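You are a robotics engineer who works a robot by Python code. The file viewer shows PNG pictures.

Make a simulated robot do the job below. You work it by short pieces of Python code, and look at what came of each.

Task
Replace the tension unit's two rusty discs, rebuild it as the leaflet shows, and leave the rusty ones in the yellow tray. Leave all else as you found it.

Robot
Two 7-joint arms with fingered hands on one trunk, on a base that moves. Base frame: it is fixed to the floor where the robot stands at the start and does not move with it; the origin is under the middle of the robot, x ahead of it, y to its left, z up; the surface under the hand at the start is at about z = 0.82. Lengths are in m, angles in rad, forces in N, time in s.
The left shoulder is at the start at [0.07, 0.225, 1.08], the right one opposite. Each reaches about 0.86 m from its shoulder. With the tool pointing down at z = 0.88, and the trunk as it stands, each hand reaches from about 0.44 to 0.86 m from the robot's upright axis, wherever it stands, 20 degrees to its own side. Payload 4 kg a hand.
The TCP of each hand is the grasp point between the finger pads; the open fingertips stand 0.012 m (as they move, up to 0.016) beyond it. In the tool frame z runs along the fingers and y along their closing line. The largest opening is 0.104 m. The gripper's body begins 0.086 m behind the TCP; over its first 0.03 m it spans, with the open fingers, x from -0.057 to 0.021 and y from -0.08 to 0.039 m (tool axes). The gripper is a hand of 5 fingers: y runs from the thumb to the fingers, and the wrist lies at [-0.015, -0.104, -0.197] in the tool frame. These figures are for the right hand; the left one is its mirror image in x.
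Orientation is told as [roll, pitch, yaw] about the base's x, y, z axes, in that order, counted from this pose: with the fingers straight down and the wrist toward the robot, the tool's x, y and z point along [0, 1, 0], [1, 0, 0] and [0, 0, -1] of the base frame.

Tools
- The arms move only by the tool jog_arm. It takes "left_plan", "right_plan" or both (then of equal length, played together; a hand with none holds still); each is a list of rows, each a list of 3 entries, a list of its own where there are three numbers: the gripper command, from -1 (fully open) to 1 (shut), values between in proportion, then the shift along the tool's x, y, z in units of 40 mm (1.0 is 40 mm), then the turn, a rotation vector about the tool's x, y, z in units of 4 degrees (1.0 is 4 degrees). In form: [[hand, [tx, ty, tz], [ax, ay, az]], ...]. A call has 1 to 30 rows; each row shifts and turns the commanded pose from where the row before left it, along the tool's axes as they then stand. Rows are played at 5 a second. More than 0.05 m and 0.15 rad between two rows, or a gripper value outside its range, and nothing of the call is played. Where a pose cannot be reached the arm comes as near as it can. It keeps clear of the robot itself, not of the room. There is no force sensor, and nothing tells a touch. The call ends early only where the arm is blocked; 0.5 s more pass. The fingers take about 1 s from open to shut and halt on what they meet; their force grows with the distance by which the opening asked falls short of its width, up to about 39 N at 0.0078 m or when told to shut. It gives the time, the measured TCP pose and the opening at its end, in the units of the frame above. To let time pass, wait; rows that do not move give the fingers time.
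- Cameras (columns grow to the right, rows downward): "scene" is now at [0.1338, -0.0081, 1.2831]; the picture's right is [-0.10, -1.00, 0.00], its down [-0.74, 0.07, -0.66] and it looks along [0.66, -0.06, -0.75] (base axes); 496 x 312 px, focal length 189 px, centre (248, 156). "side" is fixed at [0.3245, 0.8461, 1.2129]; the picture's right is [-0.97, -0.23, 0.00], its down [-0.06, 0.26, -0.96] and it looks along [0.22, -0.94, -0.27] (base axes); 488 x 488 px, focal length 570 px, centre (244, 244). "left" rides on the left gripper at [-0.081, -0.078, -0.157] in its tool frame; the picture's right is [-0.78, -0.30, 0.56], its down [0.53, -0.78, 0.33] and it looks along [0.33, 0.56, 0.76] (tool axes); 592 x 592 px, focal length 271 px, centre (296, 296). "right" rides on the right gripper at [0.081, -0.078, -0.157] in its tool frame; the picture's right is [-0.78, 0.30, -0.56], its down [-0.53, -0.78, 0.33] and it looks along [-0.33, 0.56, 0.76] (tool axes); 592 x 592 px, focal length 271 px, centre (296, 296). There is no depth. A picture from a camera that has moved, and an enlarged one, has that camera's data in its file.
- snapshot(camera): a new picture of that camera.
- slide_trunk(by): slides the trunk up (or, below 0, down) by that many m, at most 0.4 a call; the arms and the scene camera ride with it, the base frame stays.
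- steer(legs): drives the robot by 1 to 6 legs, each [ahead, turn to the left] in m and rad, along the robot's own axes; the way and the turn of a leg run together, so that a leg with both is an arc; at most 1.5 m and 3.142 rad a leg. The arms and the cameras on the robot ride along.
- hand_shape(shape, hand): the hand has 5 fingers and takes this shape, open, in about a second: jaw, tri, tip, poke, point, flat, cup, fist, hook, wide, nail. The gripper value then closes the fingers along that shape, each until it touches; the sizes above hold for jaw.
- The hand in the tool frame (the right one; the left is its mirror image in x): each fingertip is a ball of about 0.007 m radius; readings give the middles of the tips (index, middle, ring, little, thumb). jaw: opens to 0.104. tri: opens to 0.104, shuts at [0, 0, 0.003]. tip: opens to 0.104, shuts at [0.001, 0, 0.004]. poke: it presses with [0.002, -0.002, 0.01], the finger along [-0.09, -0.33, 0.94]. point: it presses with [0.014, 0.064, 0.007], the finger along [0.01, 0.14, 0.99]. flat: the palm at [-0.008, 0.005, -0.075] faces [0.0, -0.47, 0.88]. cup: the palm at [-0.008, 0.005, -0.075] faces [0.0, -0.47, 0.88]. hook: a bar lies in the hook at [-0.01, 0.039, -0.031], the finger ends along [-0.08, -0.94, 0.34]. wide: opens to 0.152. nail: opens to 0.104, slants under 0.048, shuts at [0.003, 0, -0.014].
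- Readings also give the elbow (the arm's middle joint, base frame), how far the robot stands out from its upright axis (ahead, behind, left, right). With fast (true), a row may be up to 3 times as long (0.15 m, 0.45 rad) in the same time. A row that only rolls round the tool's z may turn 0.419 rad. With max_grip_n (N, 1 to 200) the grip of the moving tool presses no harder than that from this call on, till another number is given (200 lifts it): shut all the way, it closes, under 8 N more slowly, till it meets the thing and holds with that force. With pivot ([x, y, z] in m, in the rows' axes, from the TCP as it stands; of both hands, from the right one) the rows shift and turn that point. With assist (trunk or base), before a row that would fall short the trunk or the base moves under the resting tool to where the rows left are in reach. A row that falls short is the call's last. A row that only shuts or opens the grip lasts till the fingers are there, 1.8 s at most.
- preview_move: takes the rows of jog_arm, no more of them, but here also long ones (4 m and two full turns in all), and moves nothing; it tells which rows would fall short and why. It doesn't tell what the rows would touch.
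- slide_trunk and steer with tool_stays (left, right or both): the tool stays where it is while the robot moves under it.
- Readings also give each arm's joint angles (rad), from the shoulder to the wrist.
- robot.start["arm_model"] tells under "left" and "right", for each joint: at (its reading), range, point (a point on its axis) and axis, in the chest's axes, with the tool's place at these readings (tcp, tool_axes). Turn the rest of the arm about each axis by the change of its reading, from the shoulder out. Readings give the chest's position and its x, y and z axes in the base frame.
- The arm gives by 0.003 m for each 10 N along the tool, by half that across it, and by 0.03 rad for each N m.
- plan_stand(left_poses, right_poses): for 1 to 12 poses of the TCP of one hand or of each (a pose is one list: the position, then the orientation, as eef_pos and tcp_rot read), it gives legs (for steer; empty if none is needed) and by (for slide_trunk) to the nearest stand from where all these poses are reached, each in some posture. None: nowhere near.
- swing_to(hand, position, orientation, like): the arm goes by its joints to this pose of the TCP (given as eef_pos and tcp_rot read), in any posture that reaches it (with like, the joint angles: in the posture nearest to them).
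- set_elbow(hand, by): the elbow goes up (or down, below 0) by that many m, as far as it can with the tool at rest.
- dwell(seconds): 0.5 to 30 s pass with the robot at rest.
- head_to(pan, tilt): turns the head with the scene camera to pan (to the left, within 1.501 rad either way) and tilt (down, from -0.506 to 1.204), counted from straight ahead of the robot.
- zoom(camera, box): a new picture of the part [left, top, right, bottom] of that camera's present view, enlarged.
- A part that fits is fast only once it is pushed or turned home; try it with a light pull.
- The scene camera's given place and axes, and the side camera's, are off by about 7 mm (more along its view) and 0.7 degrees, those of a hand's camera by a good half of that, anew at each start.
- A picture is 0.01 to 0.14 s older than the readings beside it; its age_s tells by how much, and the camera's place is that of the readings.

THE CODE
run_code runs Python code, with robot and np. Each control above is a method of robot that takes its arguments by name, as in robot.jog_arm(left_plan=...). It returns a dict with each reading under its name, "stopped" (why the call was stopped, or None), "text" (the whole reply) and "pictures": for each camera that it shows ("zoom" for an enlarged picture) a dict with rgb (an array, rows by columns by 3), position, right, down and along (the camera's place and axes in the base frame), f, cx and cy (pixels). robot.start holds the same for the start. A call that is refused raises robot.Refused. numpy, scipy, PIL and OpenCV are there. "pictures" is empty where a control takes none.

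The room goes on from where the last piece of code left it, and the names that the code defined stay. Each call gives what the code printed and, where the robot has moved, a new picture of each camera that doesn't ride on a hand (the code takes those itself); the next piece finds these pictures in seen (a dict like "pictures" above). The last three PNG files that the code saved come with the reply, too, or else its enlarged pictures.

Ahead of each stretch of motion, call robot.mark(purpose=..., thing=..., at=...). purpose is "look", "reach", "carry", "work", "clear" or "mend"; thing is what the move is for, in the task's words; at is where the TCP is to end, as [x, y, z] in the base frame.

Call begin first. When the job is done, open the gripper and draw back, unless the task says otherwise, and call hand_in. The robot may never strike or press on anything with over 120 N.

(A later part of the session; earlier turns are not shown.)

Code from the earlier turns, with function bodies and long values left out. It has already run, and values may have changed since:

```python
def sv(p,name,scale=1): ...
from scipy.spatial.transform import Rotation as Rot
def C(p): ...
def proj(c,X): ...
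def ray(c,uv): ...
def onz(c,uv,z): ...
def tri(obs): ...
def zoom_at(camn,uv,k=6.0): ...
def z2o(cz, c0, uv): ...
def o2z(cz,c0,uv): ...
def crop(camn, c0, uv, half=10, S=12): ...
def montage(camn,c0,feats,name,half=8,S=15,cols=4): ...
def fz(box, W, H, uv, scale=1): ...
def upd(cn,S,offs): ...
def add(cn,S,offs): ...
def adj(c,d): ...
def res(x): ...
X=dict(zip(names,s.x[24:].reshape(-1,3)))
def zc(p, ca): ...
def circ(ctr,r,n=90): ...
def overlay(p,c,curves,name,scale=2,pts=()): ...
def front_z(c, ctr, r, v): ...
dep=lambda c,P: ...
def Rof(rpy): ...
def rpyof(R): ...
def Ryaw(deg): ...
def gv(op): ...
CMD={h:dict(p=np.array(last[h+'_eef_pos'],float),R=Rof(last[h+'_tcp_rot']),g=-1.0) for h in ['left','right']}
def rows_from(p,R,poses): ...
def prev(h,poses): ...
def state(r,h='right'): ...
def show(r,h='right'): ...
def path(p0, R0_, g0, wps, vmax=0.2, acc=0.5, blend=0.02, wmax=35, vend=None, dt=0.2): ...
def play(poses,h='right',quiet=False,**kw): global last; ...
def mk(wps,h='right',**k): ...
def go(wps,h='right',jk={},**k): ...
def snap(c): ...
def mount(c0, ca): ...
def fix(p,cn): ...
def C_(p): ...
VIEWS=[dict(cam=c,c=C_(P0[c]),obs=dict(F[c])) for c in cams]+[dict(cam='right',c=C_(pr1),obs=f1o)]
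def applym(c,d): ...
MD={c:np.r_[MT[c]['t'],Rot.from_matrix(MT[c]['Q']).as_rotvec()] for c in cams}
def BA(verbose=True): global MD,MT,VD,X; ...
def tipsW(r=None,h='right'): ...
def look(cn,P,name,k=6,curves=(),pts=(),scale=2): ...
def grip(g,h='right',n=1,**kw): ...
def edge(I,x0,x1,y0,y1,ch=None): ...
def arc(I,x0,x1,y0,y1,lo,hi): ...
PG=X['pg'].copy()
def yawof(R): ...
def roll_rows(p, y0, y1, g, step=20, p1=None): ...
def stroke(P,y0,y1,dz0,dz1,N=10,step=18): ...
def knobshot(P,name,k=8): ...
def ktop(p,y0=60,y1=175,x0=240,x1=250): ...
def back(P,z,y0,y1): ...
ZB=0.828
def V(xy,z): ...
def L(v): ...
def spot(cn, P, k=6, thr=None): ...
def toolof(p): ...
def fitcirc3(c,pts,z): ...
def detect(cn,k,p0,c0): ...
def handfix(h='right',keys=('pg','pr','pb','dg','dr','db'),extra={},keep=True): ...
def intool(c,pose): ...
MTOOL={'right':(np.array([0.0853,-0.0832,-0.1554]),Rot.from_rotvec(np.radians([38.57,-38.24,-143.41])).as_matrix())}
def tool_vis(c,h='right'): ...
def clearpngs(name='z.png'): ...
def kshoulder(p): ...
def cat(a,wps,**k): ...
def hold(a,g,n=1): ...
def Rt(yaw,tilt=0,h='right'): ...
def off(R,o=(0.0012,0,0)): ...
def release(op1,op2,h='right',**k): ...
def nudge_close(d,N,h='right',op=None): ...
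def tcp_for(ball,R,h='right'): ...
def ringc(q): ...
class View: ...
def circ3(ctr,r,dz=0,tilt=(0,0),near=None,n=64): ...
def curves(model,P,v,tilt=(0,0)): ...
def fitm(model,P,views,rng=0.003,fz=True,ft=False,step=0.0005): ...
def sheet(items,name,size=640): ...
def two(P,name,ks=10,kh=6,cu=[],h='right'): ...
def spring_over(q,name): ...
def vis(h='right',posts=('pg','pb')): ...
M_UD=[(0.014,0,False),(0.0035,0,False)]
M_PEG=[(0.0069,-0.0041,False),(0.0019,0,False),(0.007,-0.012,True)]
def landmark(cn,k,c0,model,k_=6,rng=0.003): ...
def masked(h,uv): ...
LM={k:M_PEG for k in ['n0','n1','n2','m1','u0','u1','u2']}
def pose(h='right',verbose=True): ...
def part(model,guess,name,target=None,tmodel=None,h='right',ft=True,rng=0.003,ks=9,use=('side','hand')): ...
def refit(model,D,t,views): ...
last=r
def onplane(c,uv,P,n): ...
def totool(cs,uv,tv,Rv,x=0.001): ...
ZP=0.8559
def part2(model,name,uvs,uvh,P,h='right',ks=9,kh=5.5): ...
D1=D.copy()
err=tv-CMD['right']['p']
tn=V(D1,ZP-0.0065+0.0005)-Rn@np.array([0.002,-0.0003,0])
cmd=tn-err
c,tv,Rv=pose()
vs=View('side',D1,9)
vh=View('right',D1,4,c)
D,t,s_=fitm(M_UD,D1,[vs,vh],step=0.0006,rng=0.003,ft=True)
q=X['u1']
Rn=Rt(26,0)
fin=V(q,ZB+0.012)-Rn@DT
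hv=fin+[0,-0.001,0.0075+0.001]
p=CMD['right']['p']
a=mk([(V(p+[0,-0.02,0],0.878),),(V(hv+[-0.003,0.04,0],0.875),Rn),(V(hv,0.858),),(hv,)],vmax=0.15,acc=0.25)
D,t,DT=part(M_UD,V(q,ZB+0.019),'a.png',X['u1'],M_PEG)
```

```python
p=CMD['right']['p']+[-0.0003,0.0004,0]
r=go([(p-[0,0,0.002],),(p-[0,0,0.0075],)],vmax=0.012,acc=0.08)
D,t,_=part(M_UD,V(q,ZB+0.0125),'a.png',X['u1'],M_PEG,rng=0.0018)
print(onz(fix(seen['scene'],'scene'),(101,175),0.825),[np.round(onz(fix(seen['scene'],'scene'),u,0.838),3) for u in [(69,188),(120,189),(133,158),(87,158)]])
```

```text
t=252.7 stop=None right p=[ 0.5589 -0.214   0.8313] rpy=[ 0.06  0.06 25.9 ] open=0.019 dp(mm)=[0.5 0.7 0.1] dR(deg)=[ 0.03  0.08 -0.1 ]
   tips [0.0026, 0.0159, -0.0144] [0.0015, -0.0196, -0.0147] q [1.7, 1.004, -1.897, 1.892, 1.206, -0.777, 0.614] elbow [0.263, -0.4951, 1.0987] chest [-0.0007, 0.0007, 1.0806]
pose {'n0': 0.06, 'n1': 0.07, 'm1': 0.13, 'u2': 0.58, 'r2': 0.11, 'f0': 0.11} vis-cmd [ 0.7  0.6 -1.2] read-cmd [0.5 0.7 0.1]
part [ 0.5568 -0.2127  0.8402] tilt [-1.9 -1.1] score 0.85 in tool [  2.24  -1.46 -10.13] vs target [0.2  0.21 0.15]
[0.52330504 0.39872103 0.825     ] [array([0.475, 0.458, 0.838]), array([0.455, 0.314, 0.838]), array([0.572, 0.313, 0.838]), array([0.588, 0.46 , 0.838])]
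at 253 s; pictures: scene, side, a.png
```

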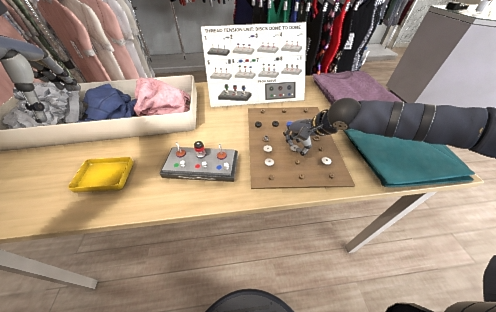

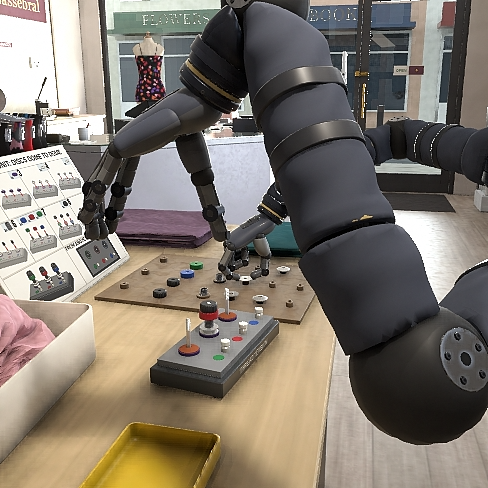

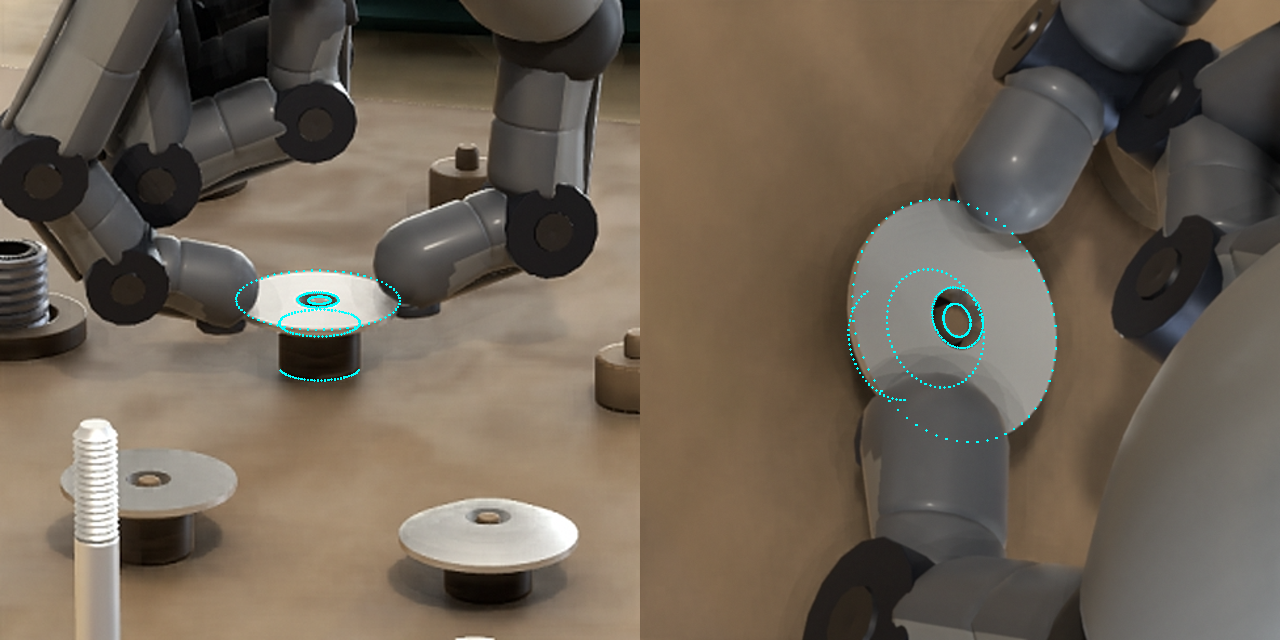

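```python
cl=fix(snap('left'),'left')
z=robot.zoom(camera='left',box=[300,325,440,465])['pictures']['zoom']; sv(z,'a.png',1.3)
z=robot.zoom(camera='side',box=[70,400,240,488])['pictures']['zoom']; sv(z,'b.png',1.6); zs=fix(z,'side')
for yaw,tilt,pit in [(45,0,0),(60,0,0),(45,15,0),(45,25,0),(60,15,0),(60,15,10),(30,25,0),(30,35,0),(75,0,15),(45,20,10)]:
    R_=Rt(yaw,tilt)@Rot.from_rotvec([-np.radians(pit),0,0]).as_matrix()
    for tgt in [(0.495,0.36,0.85)]:
        t_=prev('right',[(V(PG,0.93),Rt(40,5),1),(np.array([0.52,0.26,0.90]),R_,1),(np.array(tgt),R_,1)])
        print(yaw,tilt,pit,np.round(R_[:,2],2),t_.split('\n')[0][:260])
```

```text
45 0 0 [ 0.  0. -1.] right hand would fall short: row 3 (row 3: the arm would meet the robot's body; short by 0.072 m and 0.0 rad; no clear posture reaches the last pose from here; it does with the tool turned by [0.524, 0.0, 0.0] rad about the base axes; with assist the robot loo
60 0 0 [ 0.  0. -1.] right hand would fall short: row 3 (row 3: the arm would meet the robot's body; short by 0.063 m and 0.0 rad; no clear posture reaches the last pose from here; it does with the tool turned by [0.506, 0.14, 0.0] rad about the base axes; with assist the robot lo
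45 15 0 [-0.18  0.18 -0.97] right hand would fall short: row 3 (row 3: the arm would meet the robot's body; short by 0.042 m and 0.0 rad; no clear posture reaches the last pose from here; it does with the tool turned by [0.262, 0.0, -0.052] rad about the base axes; with assist the robot 
45 25 0 [-0.3   0.3  -0.91] right hand would fall short: row 3 (row 3: the arm would meet the robot's body; short by 0.024 m and 0.0 rad; no clear posture reaches the last pose from here; it does with the tool turned by [0.244, 0.017, -0.07] rad about the base axes; with assist the robot
60 15 0 [-0.22  0.13 -0.97] right hand would fall short: row 3 (row 3: the arm would meet the robot's body; short by 0.055 m and 0.0 rad; no clear posture reaches the last pose from here; it does with the tool turned by [0.227, -0.122, -0.07] rad about the base axes; with assist the robo
60 15 10 [-0.13  0.28 -0.95] right hand would fall short: row 3 (row 3: the arm would meet the robot's body; short by 0.01 m and 0.0 rad; no clear posture reaches the last pose from here; it does with the base 0.1 m ahead and 0.0 to the left; it does with the tool turned by [0.262, 0.07, 
30 25 0 [-0.21  0.37 -0.91] right hand would fall short: row 3 (row 3: the arm would meet the robot's body; short by 0.015 m and 0.0 rad; no clear posture reaches the last pose from here; it does with the tool turned by [0.227, 0.122, 0.0] rad about the base axes; with assist the robot l
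30 35 0 [-0.29  0.5  -0.82] every row is in reach
75 0 15 [ 0.07  0.25 -0.97] right hand would fall short: row 3 (row 3: the arm would meet the robot's body; short by 0.006 m and 0.0 rad; no clear posture reaches the last pose from here; it does with the base 0.1 m ahead and 0.0 to the left; it does with the tool turned by [0.227, 0.122
45 20 10 [-0.12  0.36 -0.93] every row is in reach
at 253 s; pictures: scene, side, a.png, b.png
```

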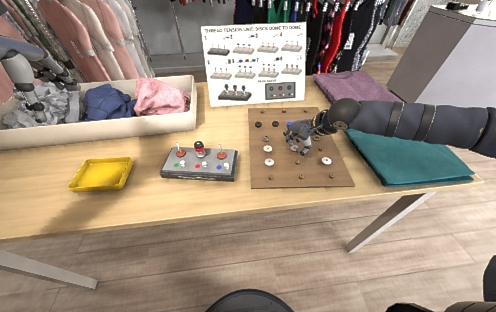

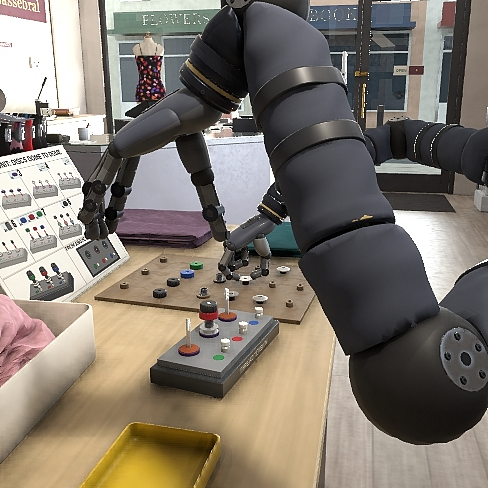

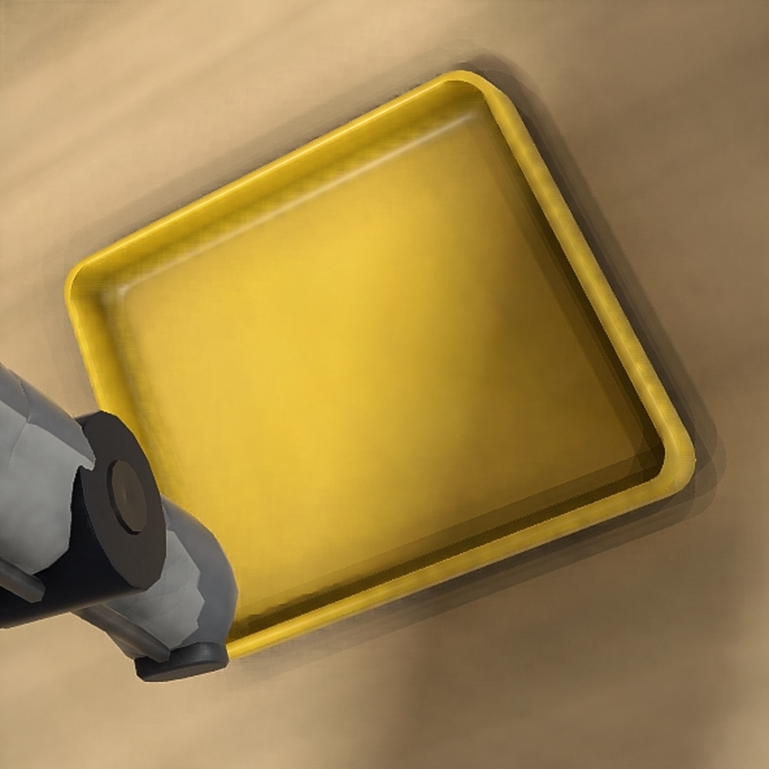

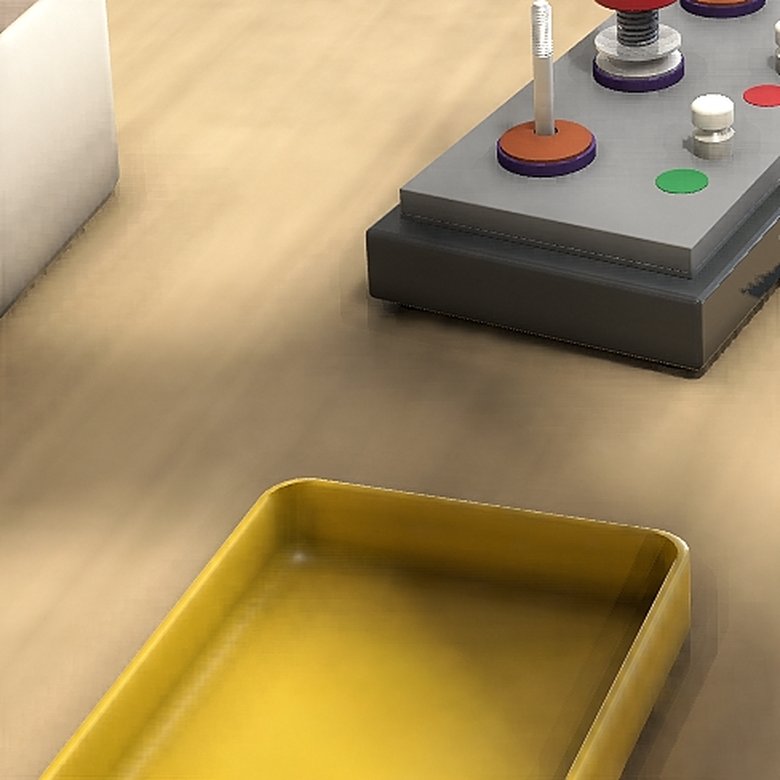

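```python
TR=[tri([(fix(z_l,'left'),a),(zs,b)]) for z_l,a,b in [(robot.zoom(camera='left',box=[300,325,440,465])['pictures']['zoom'],(468/1.3,73/1.3),(290/1.6,480/1.6)),(robot.zoom(camera='left',box=[300,325,440,465])['pictures']['zoom'],(690/1.3,472/1.3),(682/1.6,537/1.6))]]
print(TR); zl=fix(robot.zoom(camera='left',box=[300,325,440,465])['pictures']['zoom'],'left'); zr=np.mean([t[0][2] for t in TR]); print(onz(zl,(70/1.3,280/1.3),zr))
def play2(pl,pr,**kw):
    global last
    n=max(len(pl),len(pr)); pl=pl+[pl[-1]]*(n-len(pl)); pr=pr+[pr[-1]]*(n-len(pr)); assert n<=30
    r=robot.jog_arm(left_plan=rows_from(CMD['left']['p'],CMD['left']['R'],pl),right_plan=rows_from(CMD['right']['p'],CMD['right']['R'],pr),**kw)
    for h,a in (('left',pl),('right',pr)): CMD[h].update(p=np.array(a[-1][0],float),R=a[-1][1],g=a[-1][2])
    last=r
    if r['stopped']: print('STOPPED',r['text'])
    show(r,'left'); show(r,'right'); return r
robot.mark(purpose='clear',thing="blue post's upper disc on its peg",at=L(V(X['u1'],0.87)))
release(0.030,0.038)
r=go([(V(CMD['right']['p'],0.868),)],vmax=0.06,acc=0.2)
show(last,'left')
ZF=ZP+0.004
Rl=Rt(-12,5,'left')
NAILPT={'right':np.array([0.002,-0.0003,-0.0066]),'left':np.array([-0.002,-0.0003,-0.0066])}
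tl=V(PG,ZF+0.0003)-Rl@NAILPT['left']
robot.mark(purpose='reach',thing="green post's rusty disc",at=L(tl))
r=robot.hand_shape(shape='nail',hand='left'); last=r
Rn=Rt(35,5); ts2=V(X['s2'],ZB+0.008-0.002)-Rn@NAILPT['right']
pl=mk([(V(tl+[-0.01,0.04,0],0.97),Rt(-9,4,'left'),gv(0.045)),(V(tl,0.935),Rl,gv(0.037)),(V(tl,0.912),Rl,gv(0.036))],'left',vmax=0.2,acc=0.3)
pr=mk([(V(ts2,0.868),Rn,gv(0.040))],'right',vmax=0.1,acc=0.2)
r=play2(pl,pr)
print(r['left_fingertips'])
```

```text
[(array([0.56999612, 0.31812631, 0.84546594]), [0.0007442316971720576, 0.0007442316971721647]), (array([0.46678771, 0.31870086, 0.84418087]), [0.0012040054381815954, 0.0012040054381816305])]
[0.57371781 0.45069134 0.84482341]
t=255.7 stop=None right p=[ 0.5571 -0.2139  0.8682] rpy=[ 0.17  0.11 25.9 ] open=0.0377 dp(mm)=[-1.3  0.8  0.2] dR(deg)=[ 0.1   0.18 -0.1 ]
   tips [0.0017, 0.0267, -0.0124] [0.0021, -0.0279, -0.0135] q [1.785, 1.012, -1.888, 1.908, 1.299, -0.834, 0.576] elbow [0.2577, -0.4953, 1.1111] chest [0.0, 0.0003, 1.0788]
t=255.7 stop=None left p=[0.5167 0.3357 1.0799] rpy=[-0.06  0.06 -0.06] open=0.1036 dp(mm)=[-0.6 -0.8 -0.9] dR(deg)=[-0.06  0.06 -0.06]
   tips [-0.0063, 0.0583, 0.0032] [0.0, -0.0585, 0.0016] q [1.234, 0.874, -0.372, 1.857, 1.075, -2.009, 0.51] elbow [0.2817, 0.472, 1.0273] chest [0.0, 0.0003, 1.0788]
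t=259.1 stop=None left p=[0.5554 0.1537 0.9108] rpy=[ -5.04  -0.17 -11.92] open=0.0346 dp(mm)=[-0.8 -1.9 -1.2] dR(deg)=[-0.08 -0.16  0.08]
   tips [-0.0025, 0.024, -0.0141] [-0.0016, -0.0238, -0.0162] q [1.065, 0.733, -0.834, 1.955, 0.935, -1.524, 0.757] elbow [0.3014, 0.4363, 0.9674] chest [0.0001, -0.0, 1.0786]
t=259.1 stop=None right p=[ 0.4916 -0.2982  0.8674] rpy=[ 4.93  0.   34.61] open=0.0387 dp(mm)=[-2.6  1.  -0.6] dR(deg)=[-0.06 -0.04 -0.39]
   tips [0.0005, 0.0273, -0.013] [0.0018, -0.0284, -0.0137] q [1.784, 1.353, -1.864, 1.965, 1.672, -0.829, -0.009] elbow [0.1596, -0.5401, 1.0947] chest [0.0001, -0.0, 1.0786]
[[-0.0025, 0.024, -0.0141], [0.0087, -0.0048, -0.0473], [0.0255, -0.0069, -0.056], [0.036, -0.0084, -0.0622], [-0.0016, -0.0238, -0.0162]]
at 259 s; pictures: scene, side, 697_zoom.png, 698_zoom.png, 699_zoom.png
```

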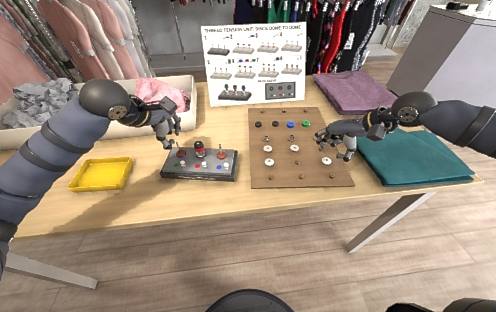

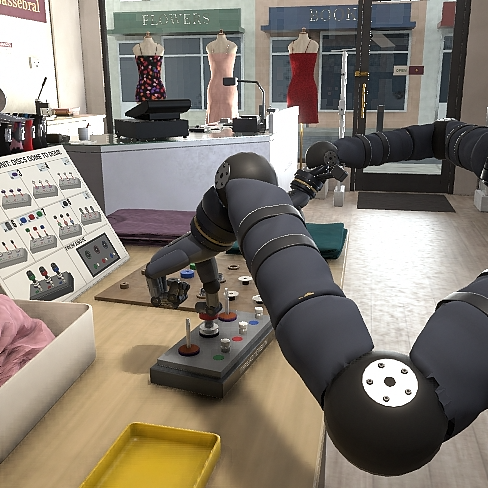

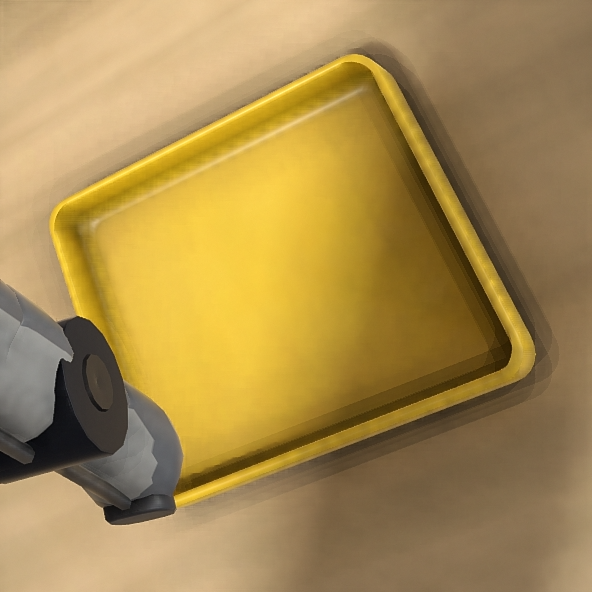

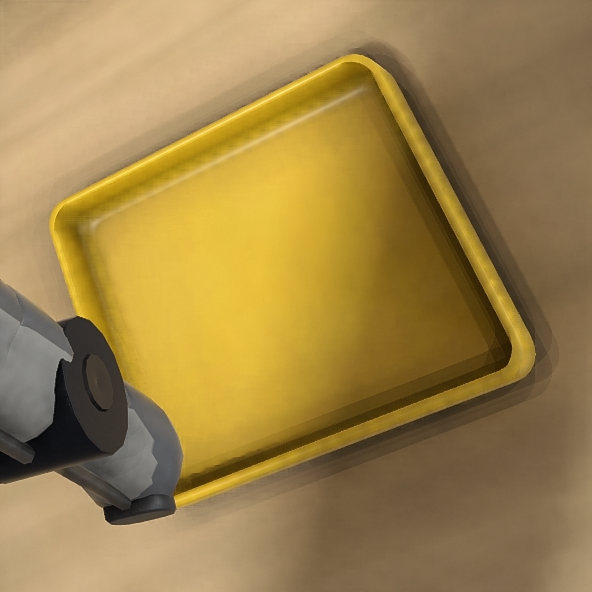

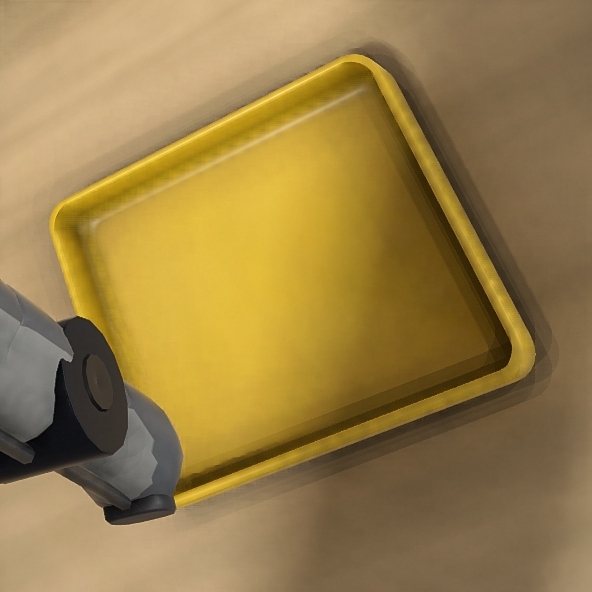

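```python
BARE={'pb','pg'}
c,tv,Rv=pose('left')
a1=intool(c,state(last,'left')); print(a1)
cc=applym(adj(VIEWS[2]['c'],VD[2]),MD['left']); a0=intool(cc,state(robot.start,'left')); print(a0)
MTOOL['left']=((a1[0]*2+a0[0])/3,Rot.from_rotvec(np.radians((a1[1]+a0[1])/2)).as_matrix())
tv,Rv=tool_vis(c,'left'); print(tv-CMD['left']['p'])
tipsL=[tv+Rv@np.array(last['left_fingertips'][i]) for i in (0,4)]
nails=[tv+Rv@np.array([-0.002,s*0.0200,-0.0066]) for s in (1,-1)]
vs=View('side',tv+[0,0,0.008],7); overlay(vs.p,vs.c,[],'a.png',pts=tipsL+nails+[PG])
vh=View('left',tv-[0,0,0.01],3.2,c); overlay(vh.p,vh.c,[circ(V(PG,ZF),0.015,50)],'b.png',pts=tipsL+nails+[PG],scale=1.6)
```

```text
pose {'dg': 0.12, 'dr': 0.08, 'db': 0.13, 'f0': 0.02, 'pb': 0.15} vis-cmd [-0.8 -1.9 -1.2] read-cmd [-0.8 -1.9 -1.2]
(array([-0.08087482, -0.08127845, -0.16067775]), array([ 38.56603128,  38.75641684, 143.55084536]))
(array([-0.08216023, -0.0820699 , -0.16029424]), array([ 38.64066432,  38.84552096, 143.56584742]))
[-0.00056725 -0.00155386 -0.00117567]
at 259 s; pictures: a.png, b.png
```

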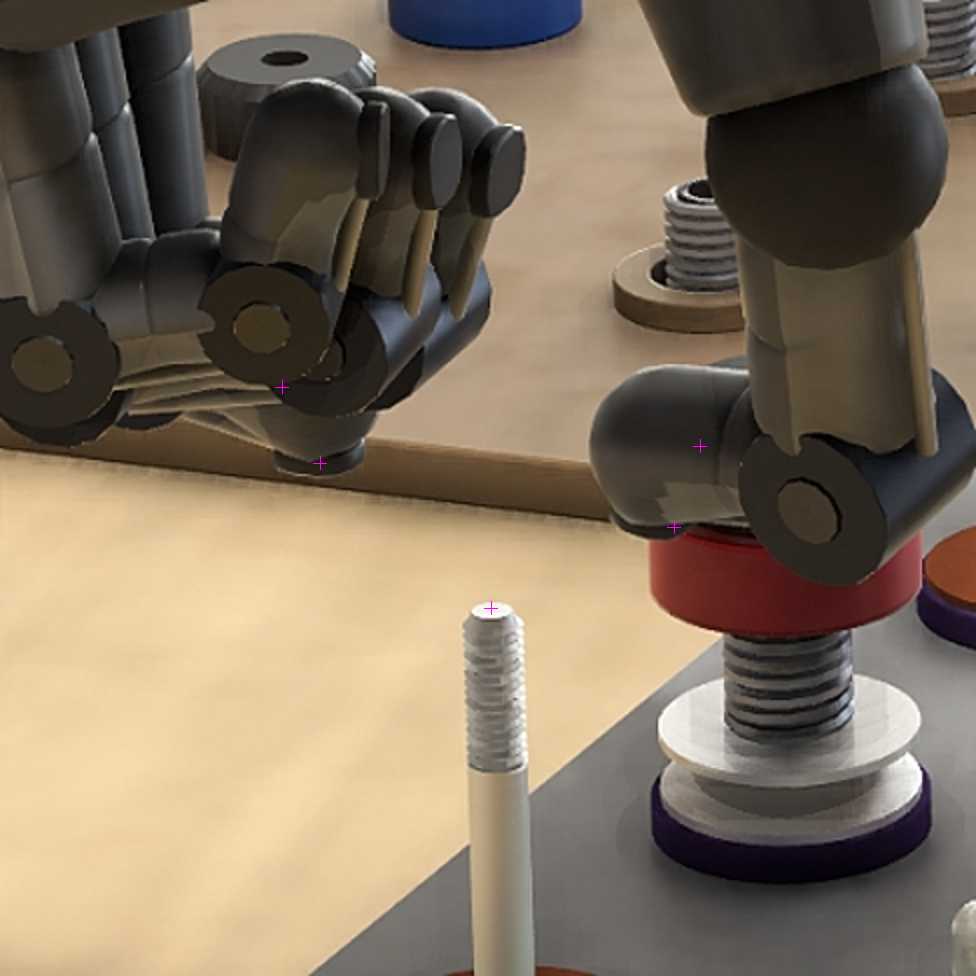

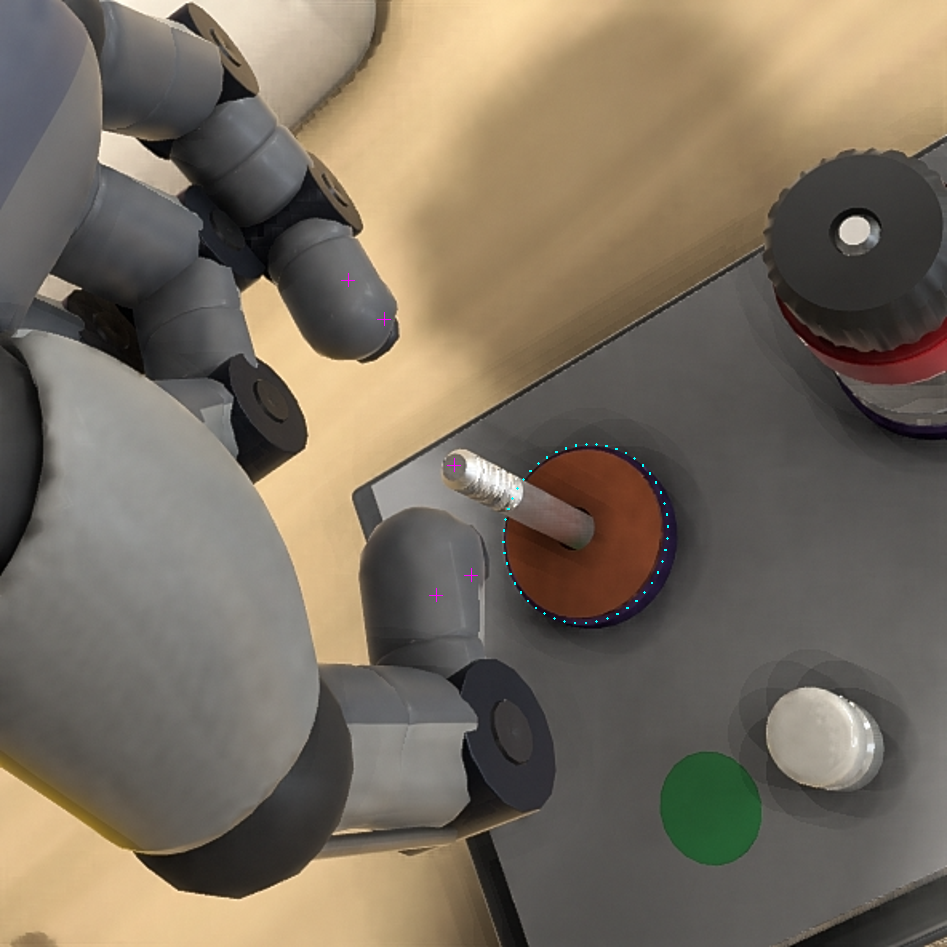

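```python
last=robot.dwell(seconds=0.5); show(last,'left')
c,tv,Rv=pose('left')
tipsL=[tv+Rv@np.array(last['left_fingertips'][i]) for i in (0,4)]
nails=[tv+Rv@np.array([-0.002,s*0.0200,-0.0066]) for s in (1,-1)]
vs=View('side',tv+[0,0,0.008],7); overlay(vs.p,vs.c,[],'a.png',pts=tipsL+nails+[PG])
vh=View('left',tv-[0,0,0.01],3.2,c); overlay(vh.p,vh.c,[circ(V(PG,ZF),0.015,50)],'b.png',pts=tipsL+nails+[PG],scale=1.6)
```

```text
t=259.6 stop=None left p=[0.5554 0.154  0.9112] rpy=[ -5.04  -0.17 -11.92] open=0.0363 dp(mm)=[-0.8 -1.6 -0.8] dR(deg)=[-0.08 -0.16  0.08]
   tips [-0.0021, 0.0262, -0.0142] [-0.0024, -0.0255, -0.0145] q [1.066, 0.733, -0.833, 1.955, 0.935, -1.524, 0.757] elbow [0.3014, 0.4363, 0.9674] chest [0.0001, -0.0, 1.0786]
pose {'dg': 0.17, 'dr': 0.12, 'db': 0.19, 'pr': 0.16, 'f0': 0.04, 'pb': 0.09} vis-cmd [-0.5 -1.3 -0.6] read-cmd [-0.8 -1.6 -0.8]
at 260 s; pictures: scene, side, a.png, b.png
```

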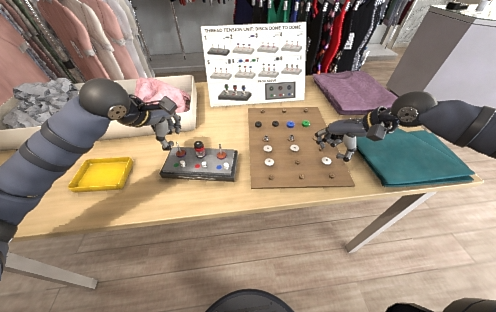

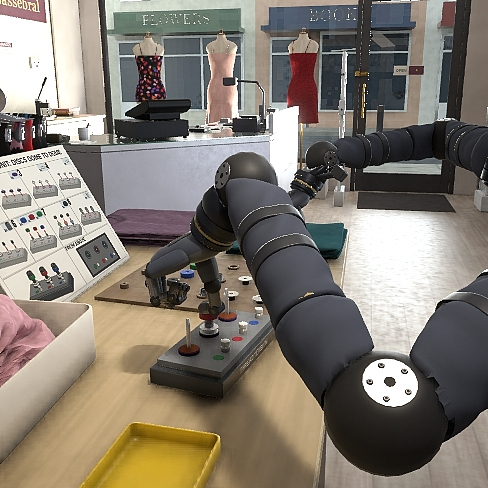

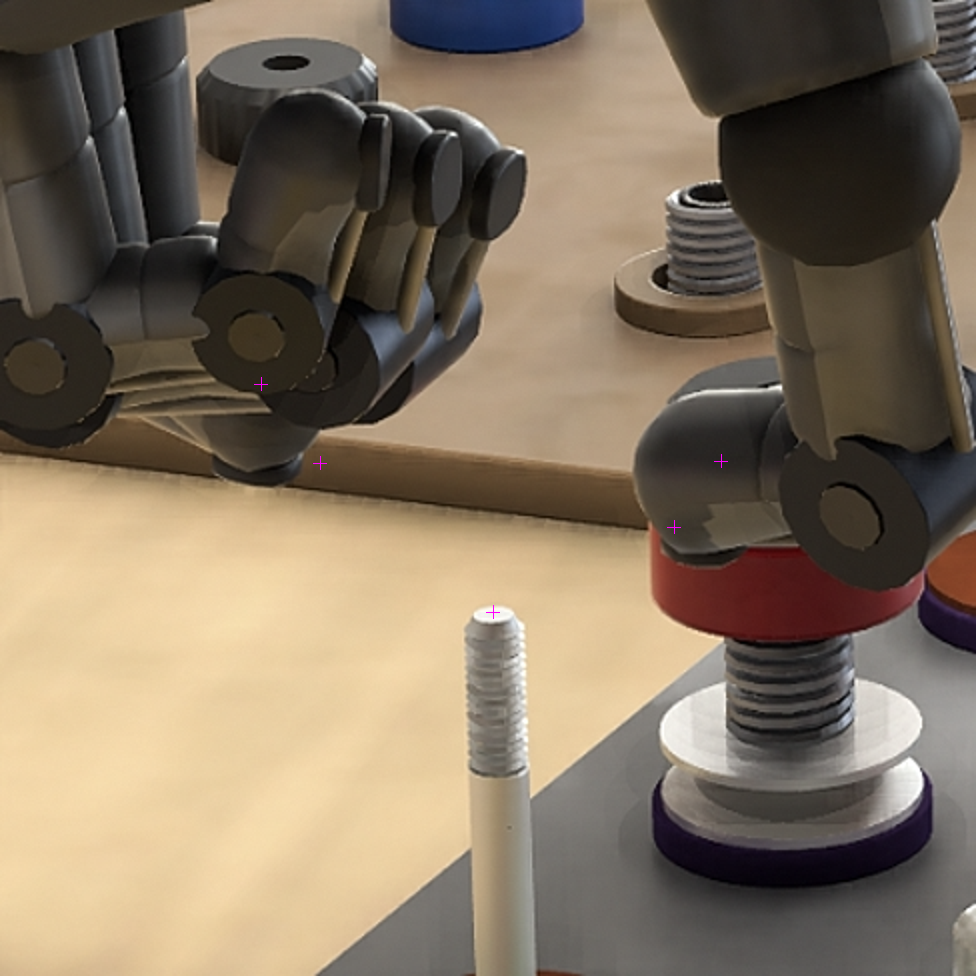

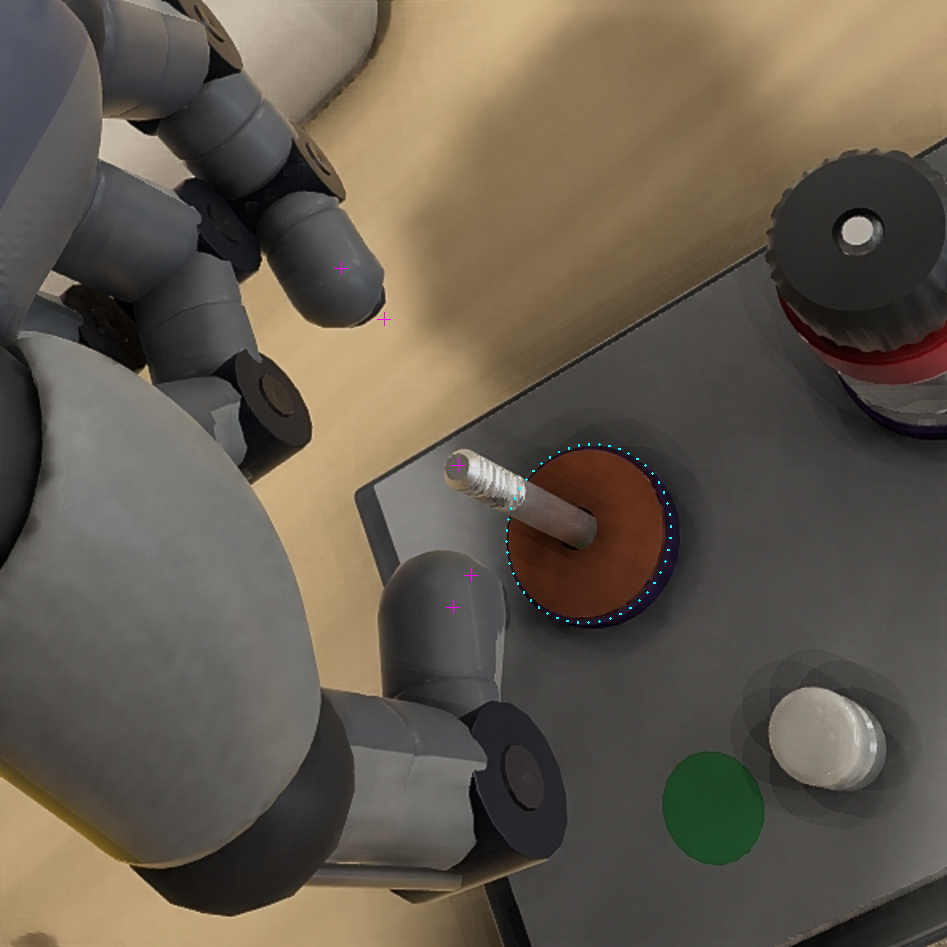

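```python
Tb,e_=tri([(vs.c,(703/2,468/2)),(vh.c,(442/1.6,613/1.6))]); print('thumb ball in tool',np.round(Rv.T@(Tb-tv)*1000,1),e_)
Ib=onplane(vh.c,(328/1.6,270/1.6),tv+Rv@np.array([0,0,-0.0137]),Rv[:,2]); print('index ball',np.round(Rv.T@(Ib-tv)*1000,1))
for nm,uv in dict(inail=(257,470),tnail=(703,550)).items(): print(nm,np.round(totool(vs.c,np.array(uv)/2,tv,Rv,x=-0.001)*1000,1))
M_LD=[(0.014,0.0012,False),(0.015,-0.004,True)]
Dg,_,s_=fitm([(0.014,0.0012,False)],V(PG,ZF),[View('left',V(PG,ZF),6,c)],fz=False,rng=0.002); print('rusty disc',np.round((Dg-V(PG,ZF))*1000,2),s_)
```

```text
thumb ball in tool [ -0.4 -25.  -14.5] [0.00040245727820874695, 0.0004024572782088481]
index ball [  0.4  27.8 -13.7]
inail [-1.  26.9 -5.1]
tnail [ -1.  -23.6  -5.3]
rusty disc [-0.2   0.14  0.  ] 0.9100732778054854
at 260 s; pictures: 727_zoom.png
```

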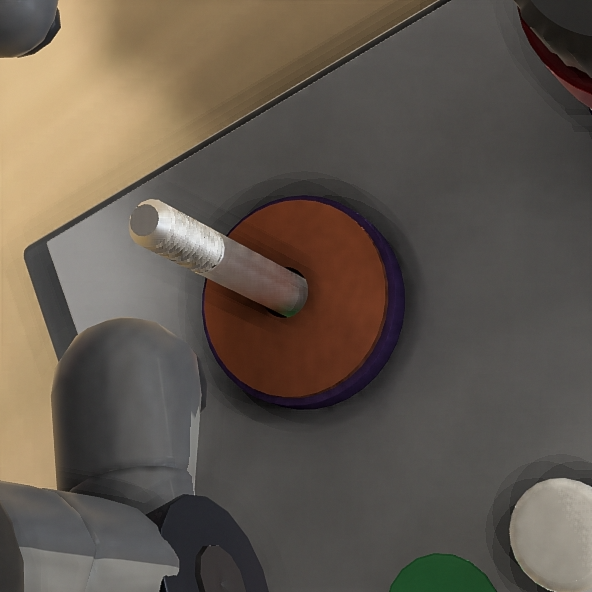

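```python
NAILPT['left']=np.array([-0.0006,0.0007,-0.0060])
tl=V(Dg,ZF+0.0007)-Rl@NAILPT['left']
err=tv-CMD['left']['p']; cmd=tl-err
r=go([(V(cmd,0.900),),(V(cmd,0.868),)],'left',vmax=0.05,acc=0.15,jk=dict(quiet=True))
r=go([(cmd,)],'left',vmax=0.02,acc=0.08)
def nailcheck(h,P,name,ys=(0.022,),k=14):
    c,tv,Rv=pose(h); n=tv+Rv@NAILPT[h]; print('nail point - felt top centre',np.round((n-V(P,ZF))*1000,2))
    e=Rv[:,1].copy(); e[2]=0
    vs=View('side',V(P,ZF+0.002),k); pts=[V(P,ZF)+s*e*d for s in (1,-1) for d in (0.015,0.021)]
    overlay(vs.p,vs.c,[],name,scale=2.4,pts=pts); return c,tv,Rv,vs
c,tv,Rv,vs=nailcheck('left',PG,'a.png',k=11)
vh=View('left',V(PG,ZF+0.01),4,c); sv(vh.p,'b.png',1.5)
```

```text
t=262.7 stop=None left p=[0.5546 0.1541 0.8549] rpy=[ -5.04  -0.17 -11.92] open=0.0363 dp(mm)=[-0.7 -1.8 -0.3] dR(deg)=[-0.08 -0.16  0.08]
   tips [-0.0021, 0.0262, -0.0142] [-0.0024, -0.0255, -0.0145] q [0.948, 0.75, -0.869, 1.958, 0.843, -1.414, 0.759] elbow [0.2818, 0.4388, 0.9408] chest [0.0, 0.0001, 1.0786]
pose {'dr': 0.15, 'db': 0.06, 'f0': 0.04, 'pb': 0.06} vis-cmd [-0.6 -1.4  0.5] read-cmd [-0.7 -1.8 -0.3]
nail point - felt top centre [-0.31  0.09  1.86]
at 263 s; pictures: scene, side, a.png, b.png
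```

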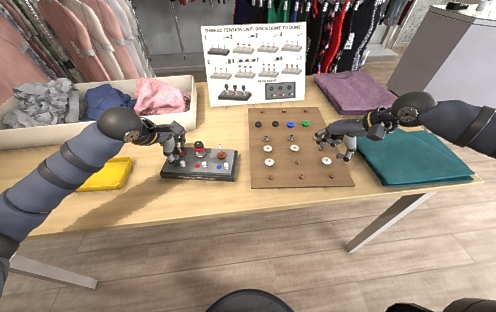

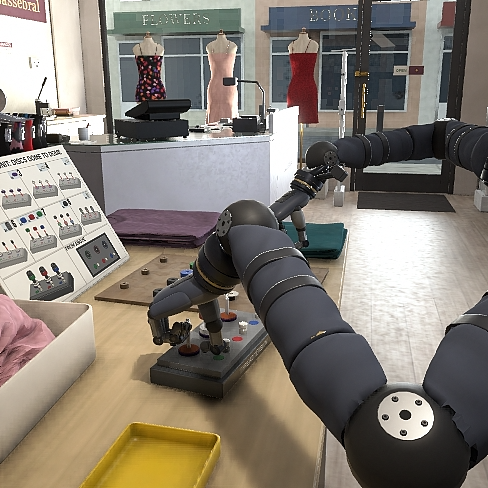

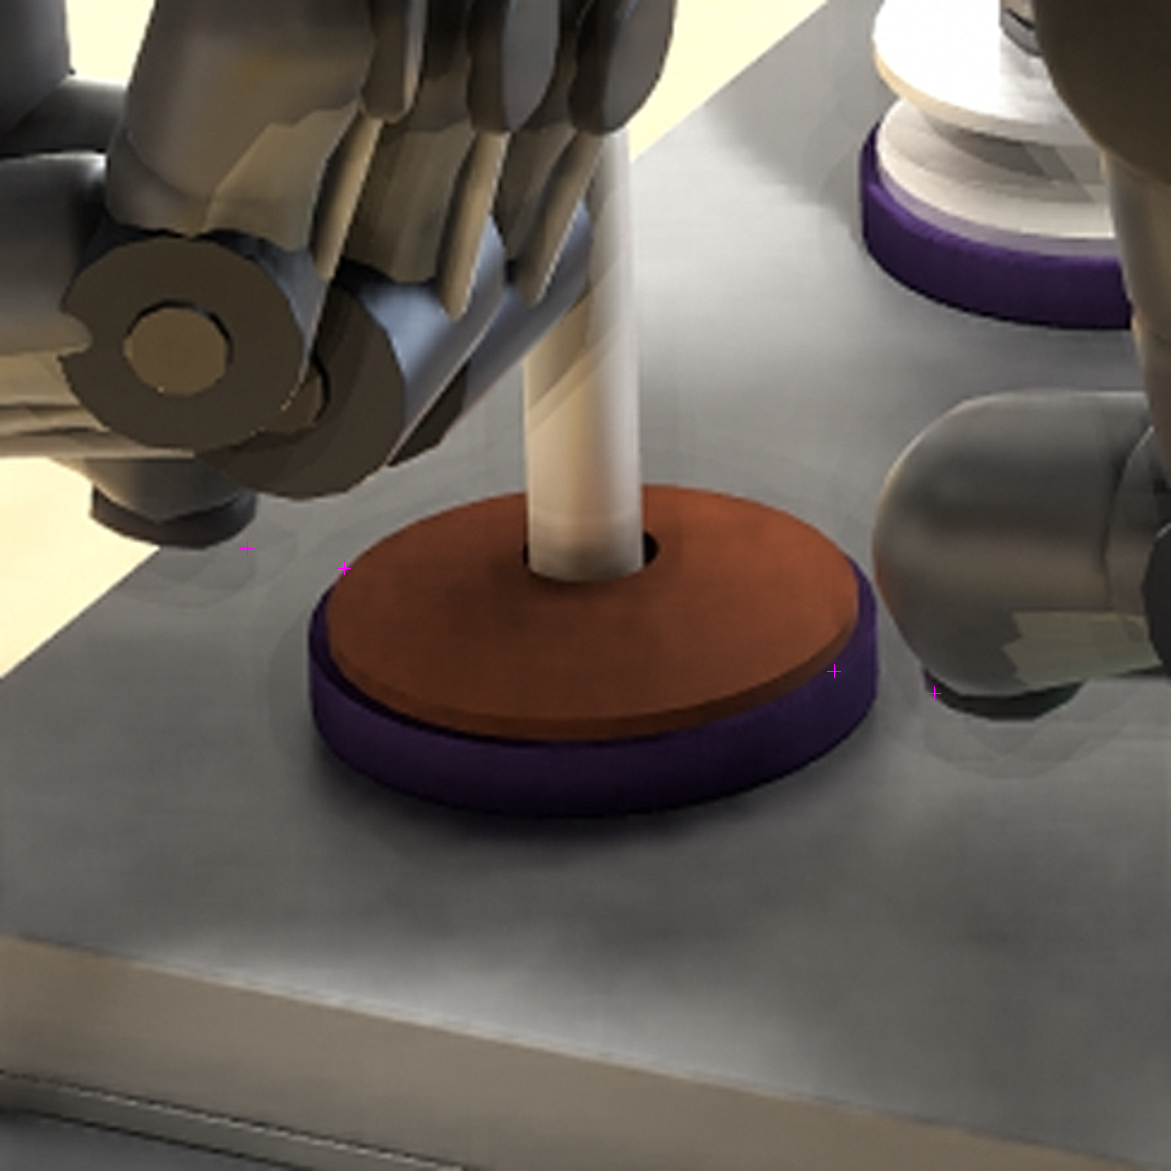

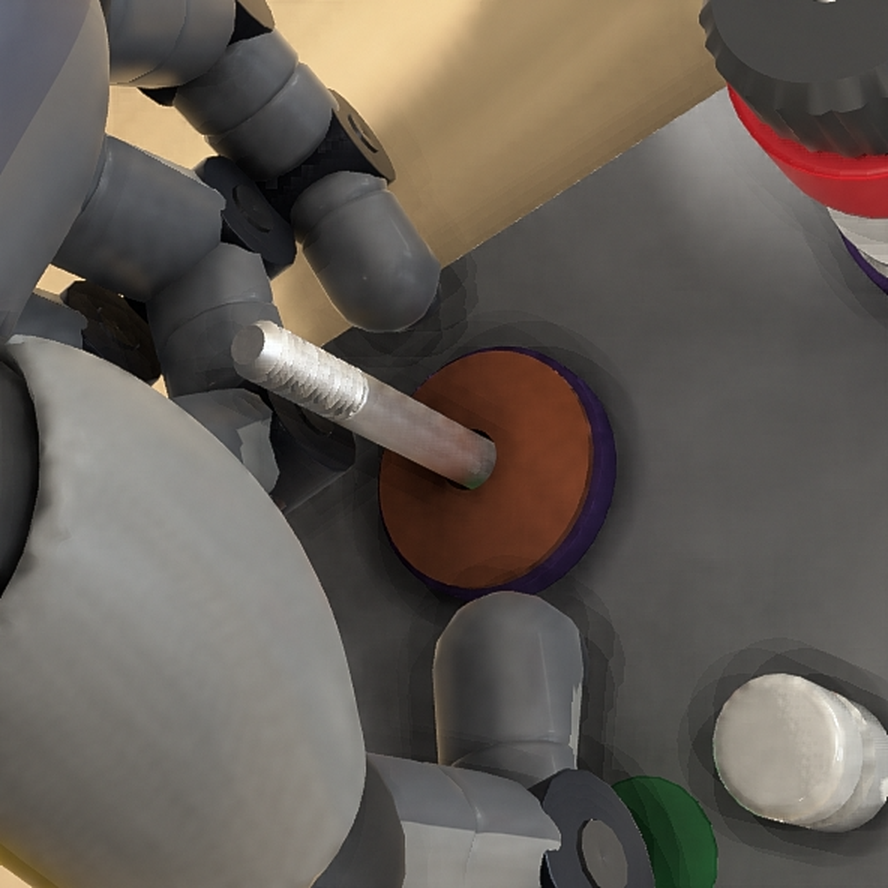

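```python
p=CMD['left']['p']; R_=CMD['left']['R']
r=play([(p-[0,0,0.0004],R_,gv(0.033)),(p-[0,0,0.0008],R_,gv(0.030)),(p-[0,0,0.0011],R_,gv(0.0285)),(p-[0,0,0.0011],R_,gv(0.0285)),(p-[0,0,0.0011],R_,gv(0.0285))],'left',max_grip_n=4)
c,tv,Rv,vs=nailcheck('left',PG,'a.png',k=11)
```

```text
t=264.4 stop=None left p=[0.5545 0.1544 0.8537] rpy=[ -5.04  -0.17 -11.92] open=0.0279 dp(mm)=[-0.8 -1.5 -0.4] dR(deg)=[-0.08 -0.16  0.08]
   tips [-0.0021, 0.0211, -0.0136] [-0.0022, -0.0224, -0.0153] q [0.944, 0.754, -0.869, 1.958, 0.841, -1.41, 0.759] elbow [0.2824, 0.4394, 0.9419] chest [0.0001, 0.0001, 1.0786]
pose {'dr': 0.1, 'db': 0.08, 'f0': 0.03} vis-cmd [-1.  -0.5 -0.3] read-cmd [-0.8 -1.5 -0.4]
nail point - felt top centre [-0.7   0.91 -0.05]
at 264 s; pictures: scene, side, a.png
```

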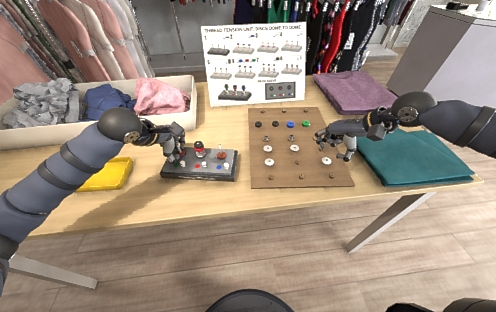

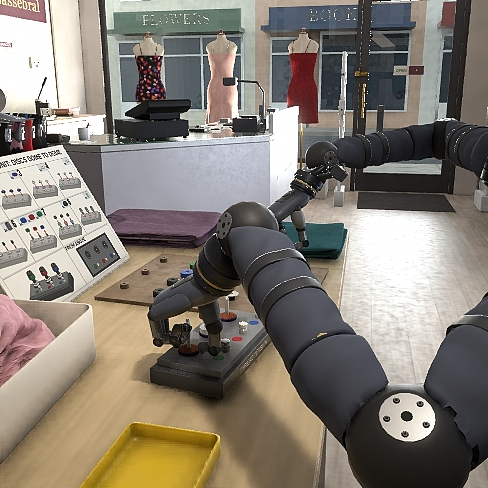

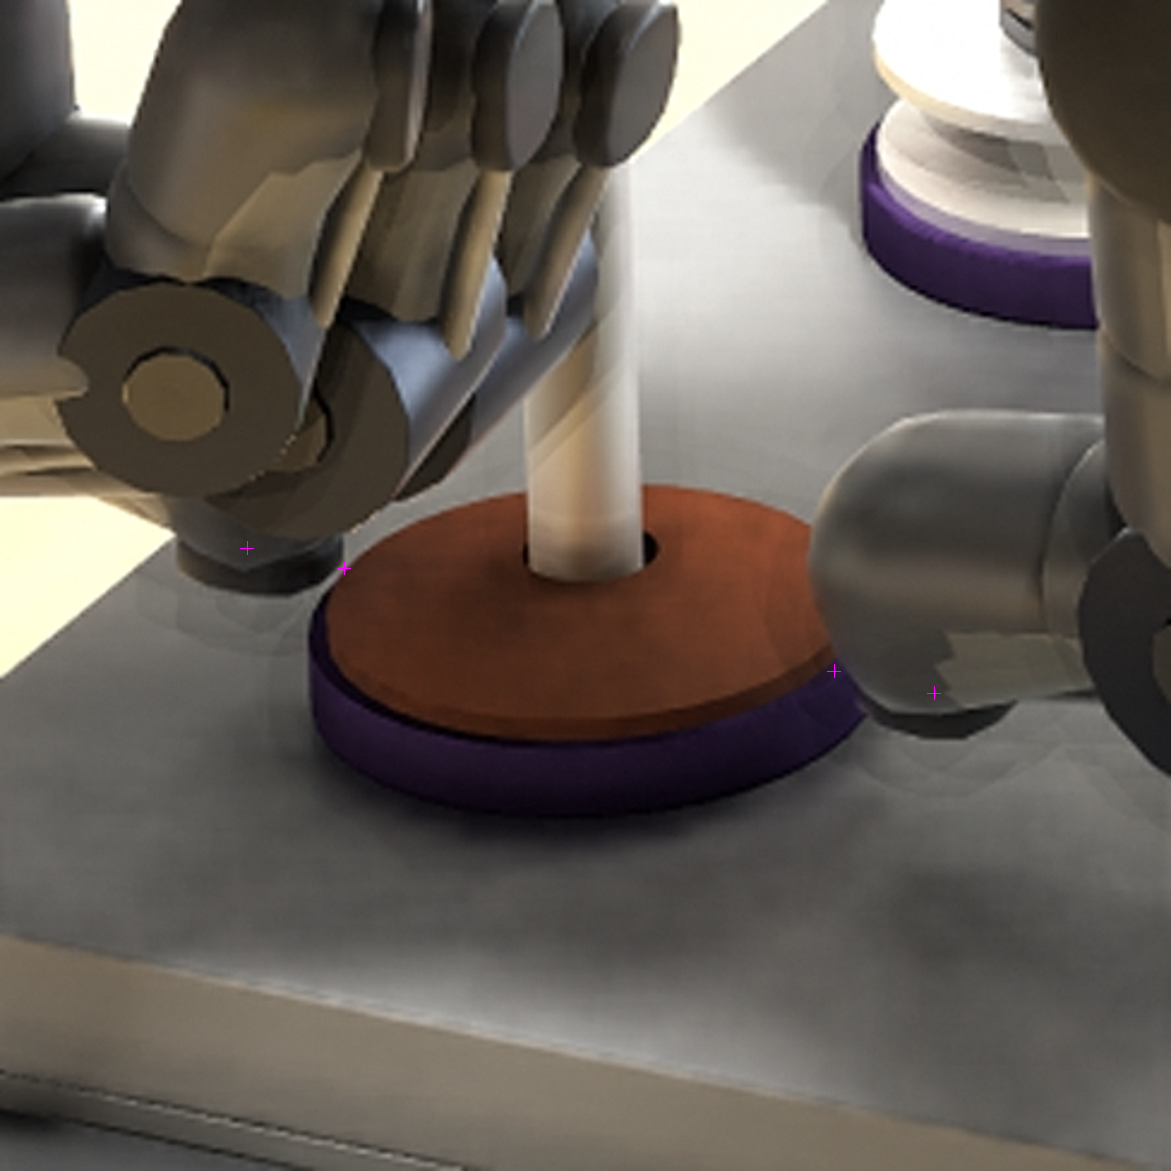

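```python
p=CMD['left']['p']+[0.0002,-0.0002,0.0003]
r=play([(p,R_,gv(0.0285)),(p,R_,1.0)],'left',max_grip_n=4)
c,tv,Rv,vs=nailcheck('left',PG,'a.png',k=11)
vh=View('left',V(PG,ZF+0.004),5,c); sv(vh.p,'b.png',1.5)
```

```text
t=265.7 stop=None left p=[0.5559 0.1541 0.8529] rpy=[ -5.04  -0.06 -11.92] open=0.0213 dp(mm)=[ 0.4 -1.6 -1.5] dR(deg)=[-0.05 -0.05  0.08]
   tips [-0.0026, 0.0181, -0.0142] [-0.0013, -0.0173, -0.0153] q [0.944, 0.752, -0.869, 1.957, 0.841, -1.41, 0.759] elbow [0.2783, 0.4416, 0.9433] chest [0.0005, -0.0, 1.0786]
pose {'dr': 0.15, 'db': 0.08, 'f0': 0.01, 'pb': 0.04} vis-cmd [-0.3 -0.7 -0.6] read-cmd [ 0.4 -1.6 -1.5]
nail point - felt top centre [ 0.18  0.55 -0.06]
at 266 s; pictures: scene, side, a.png, b.png
```

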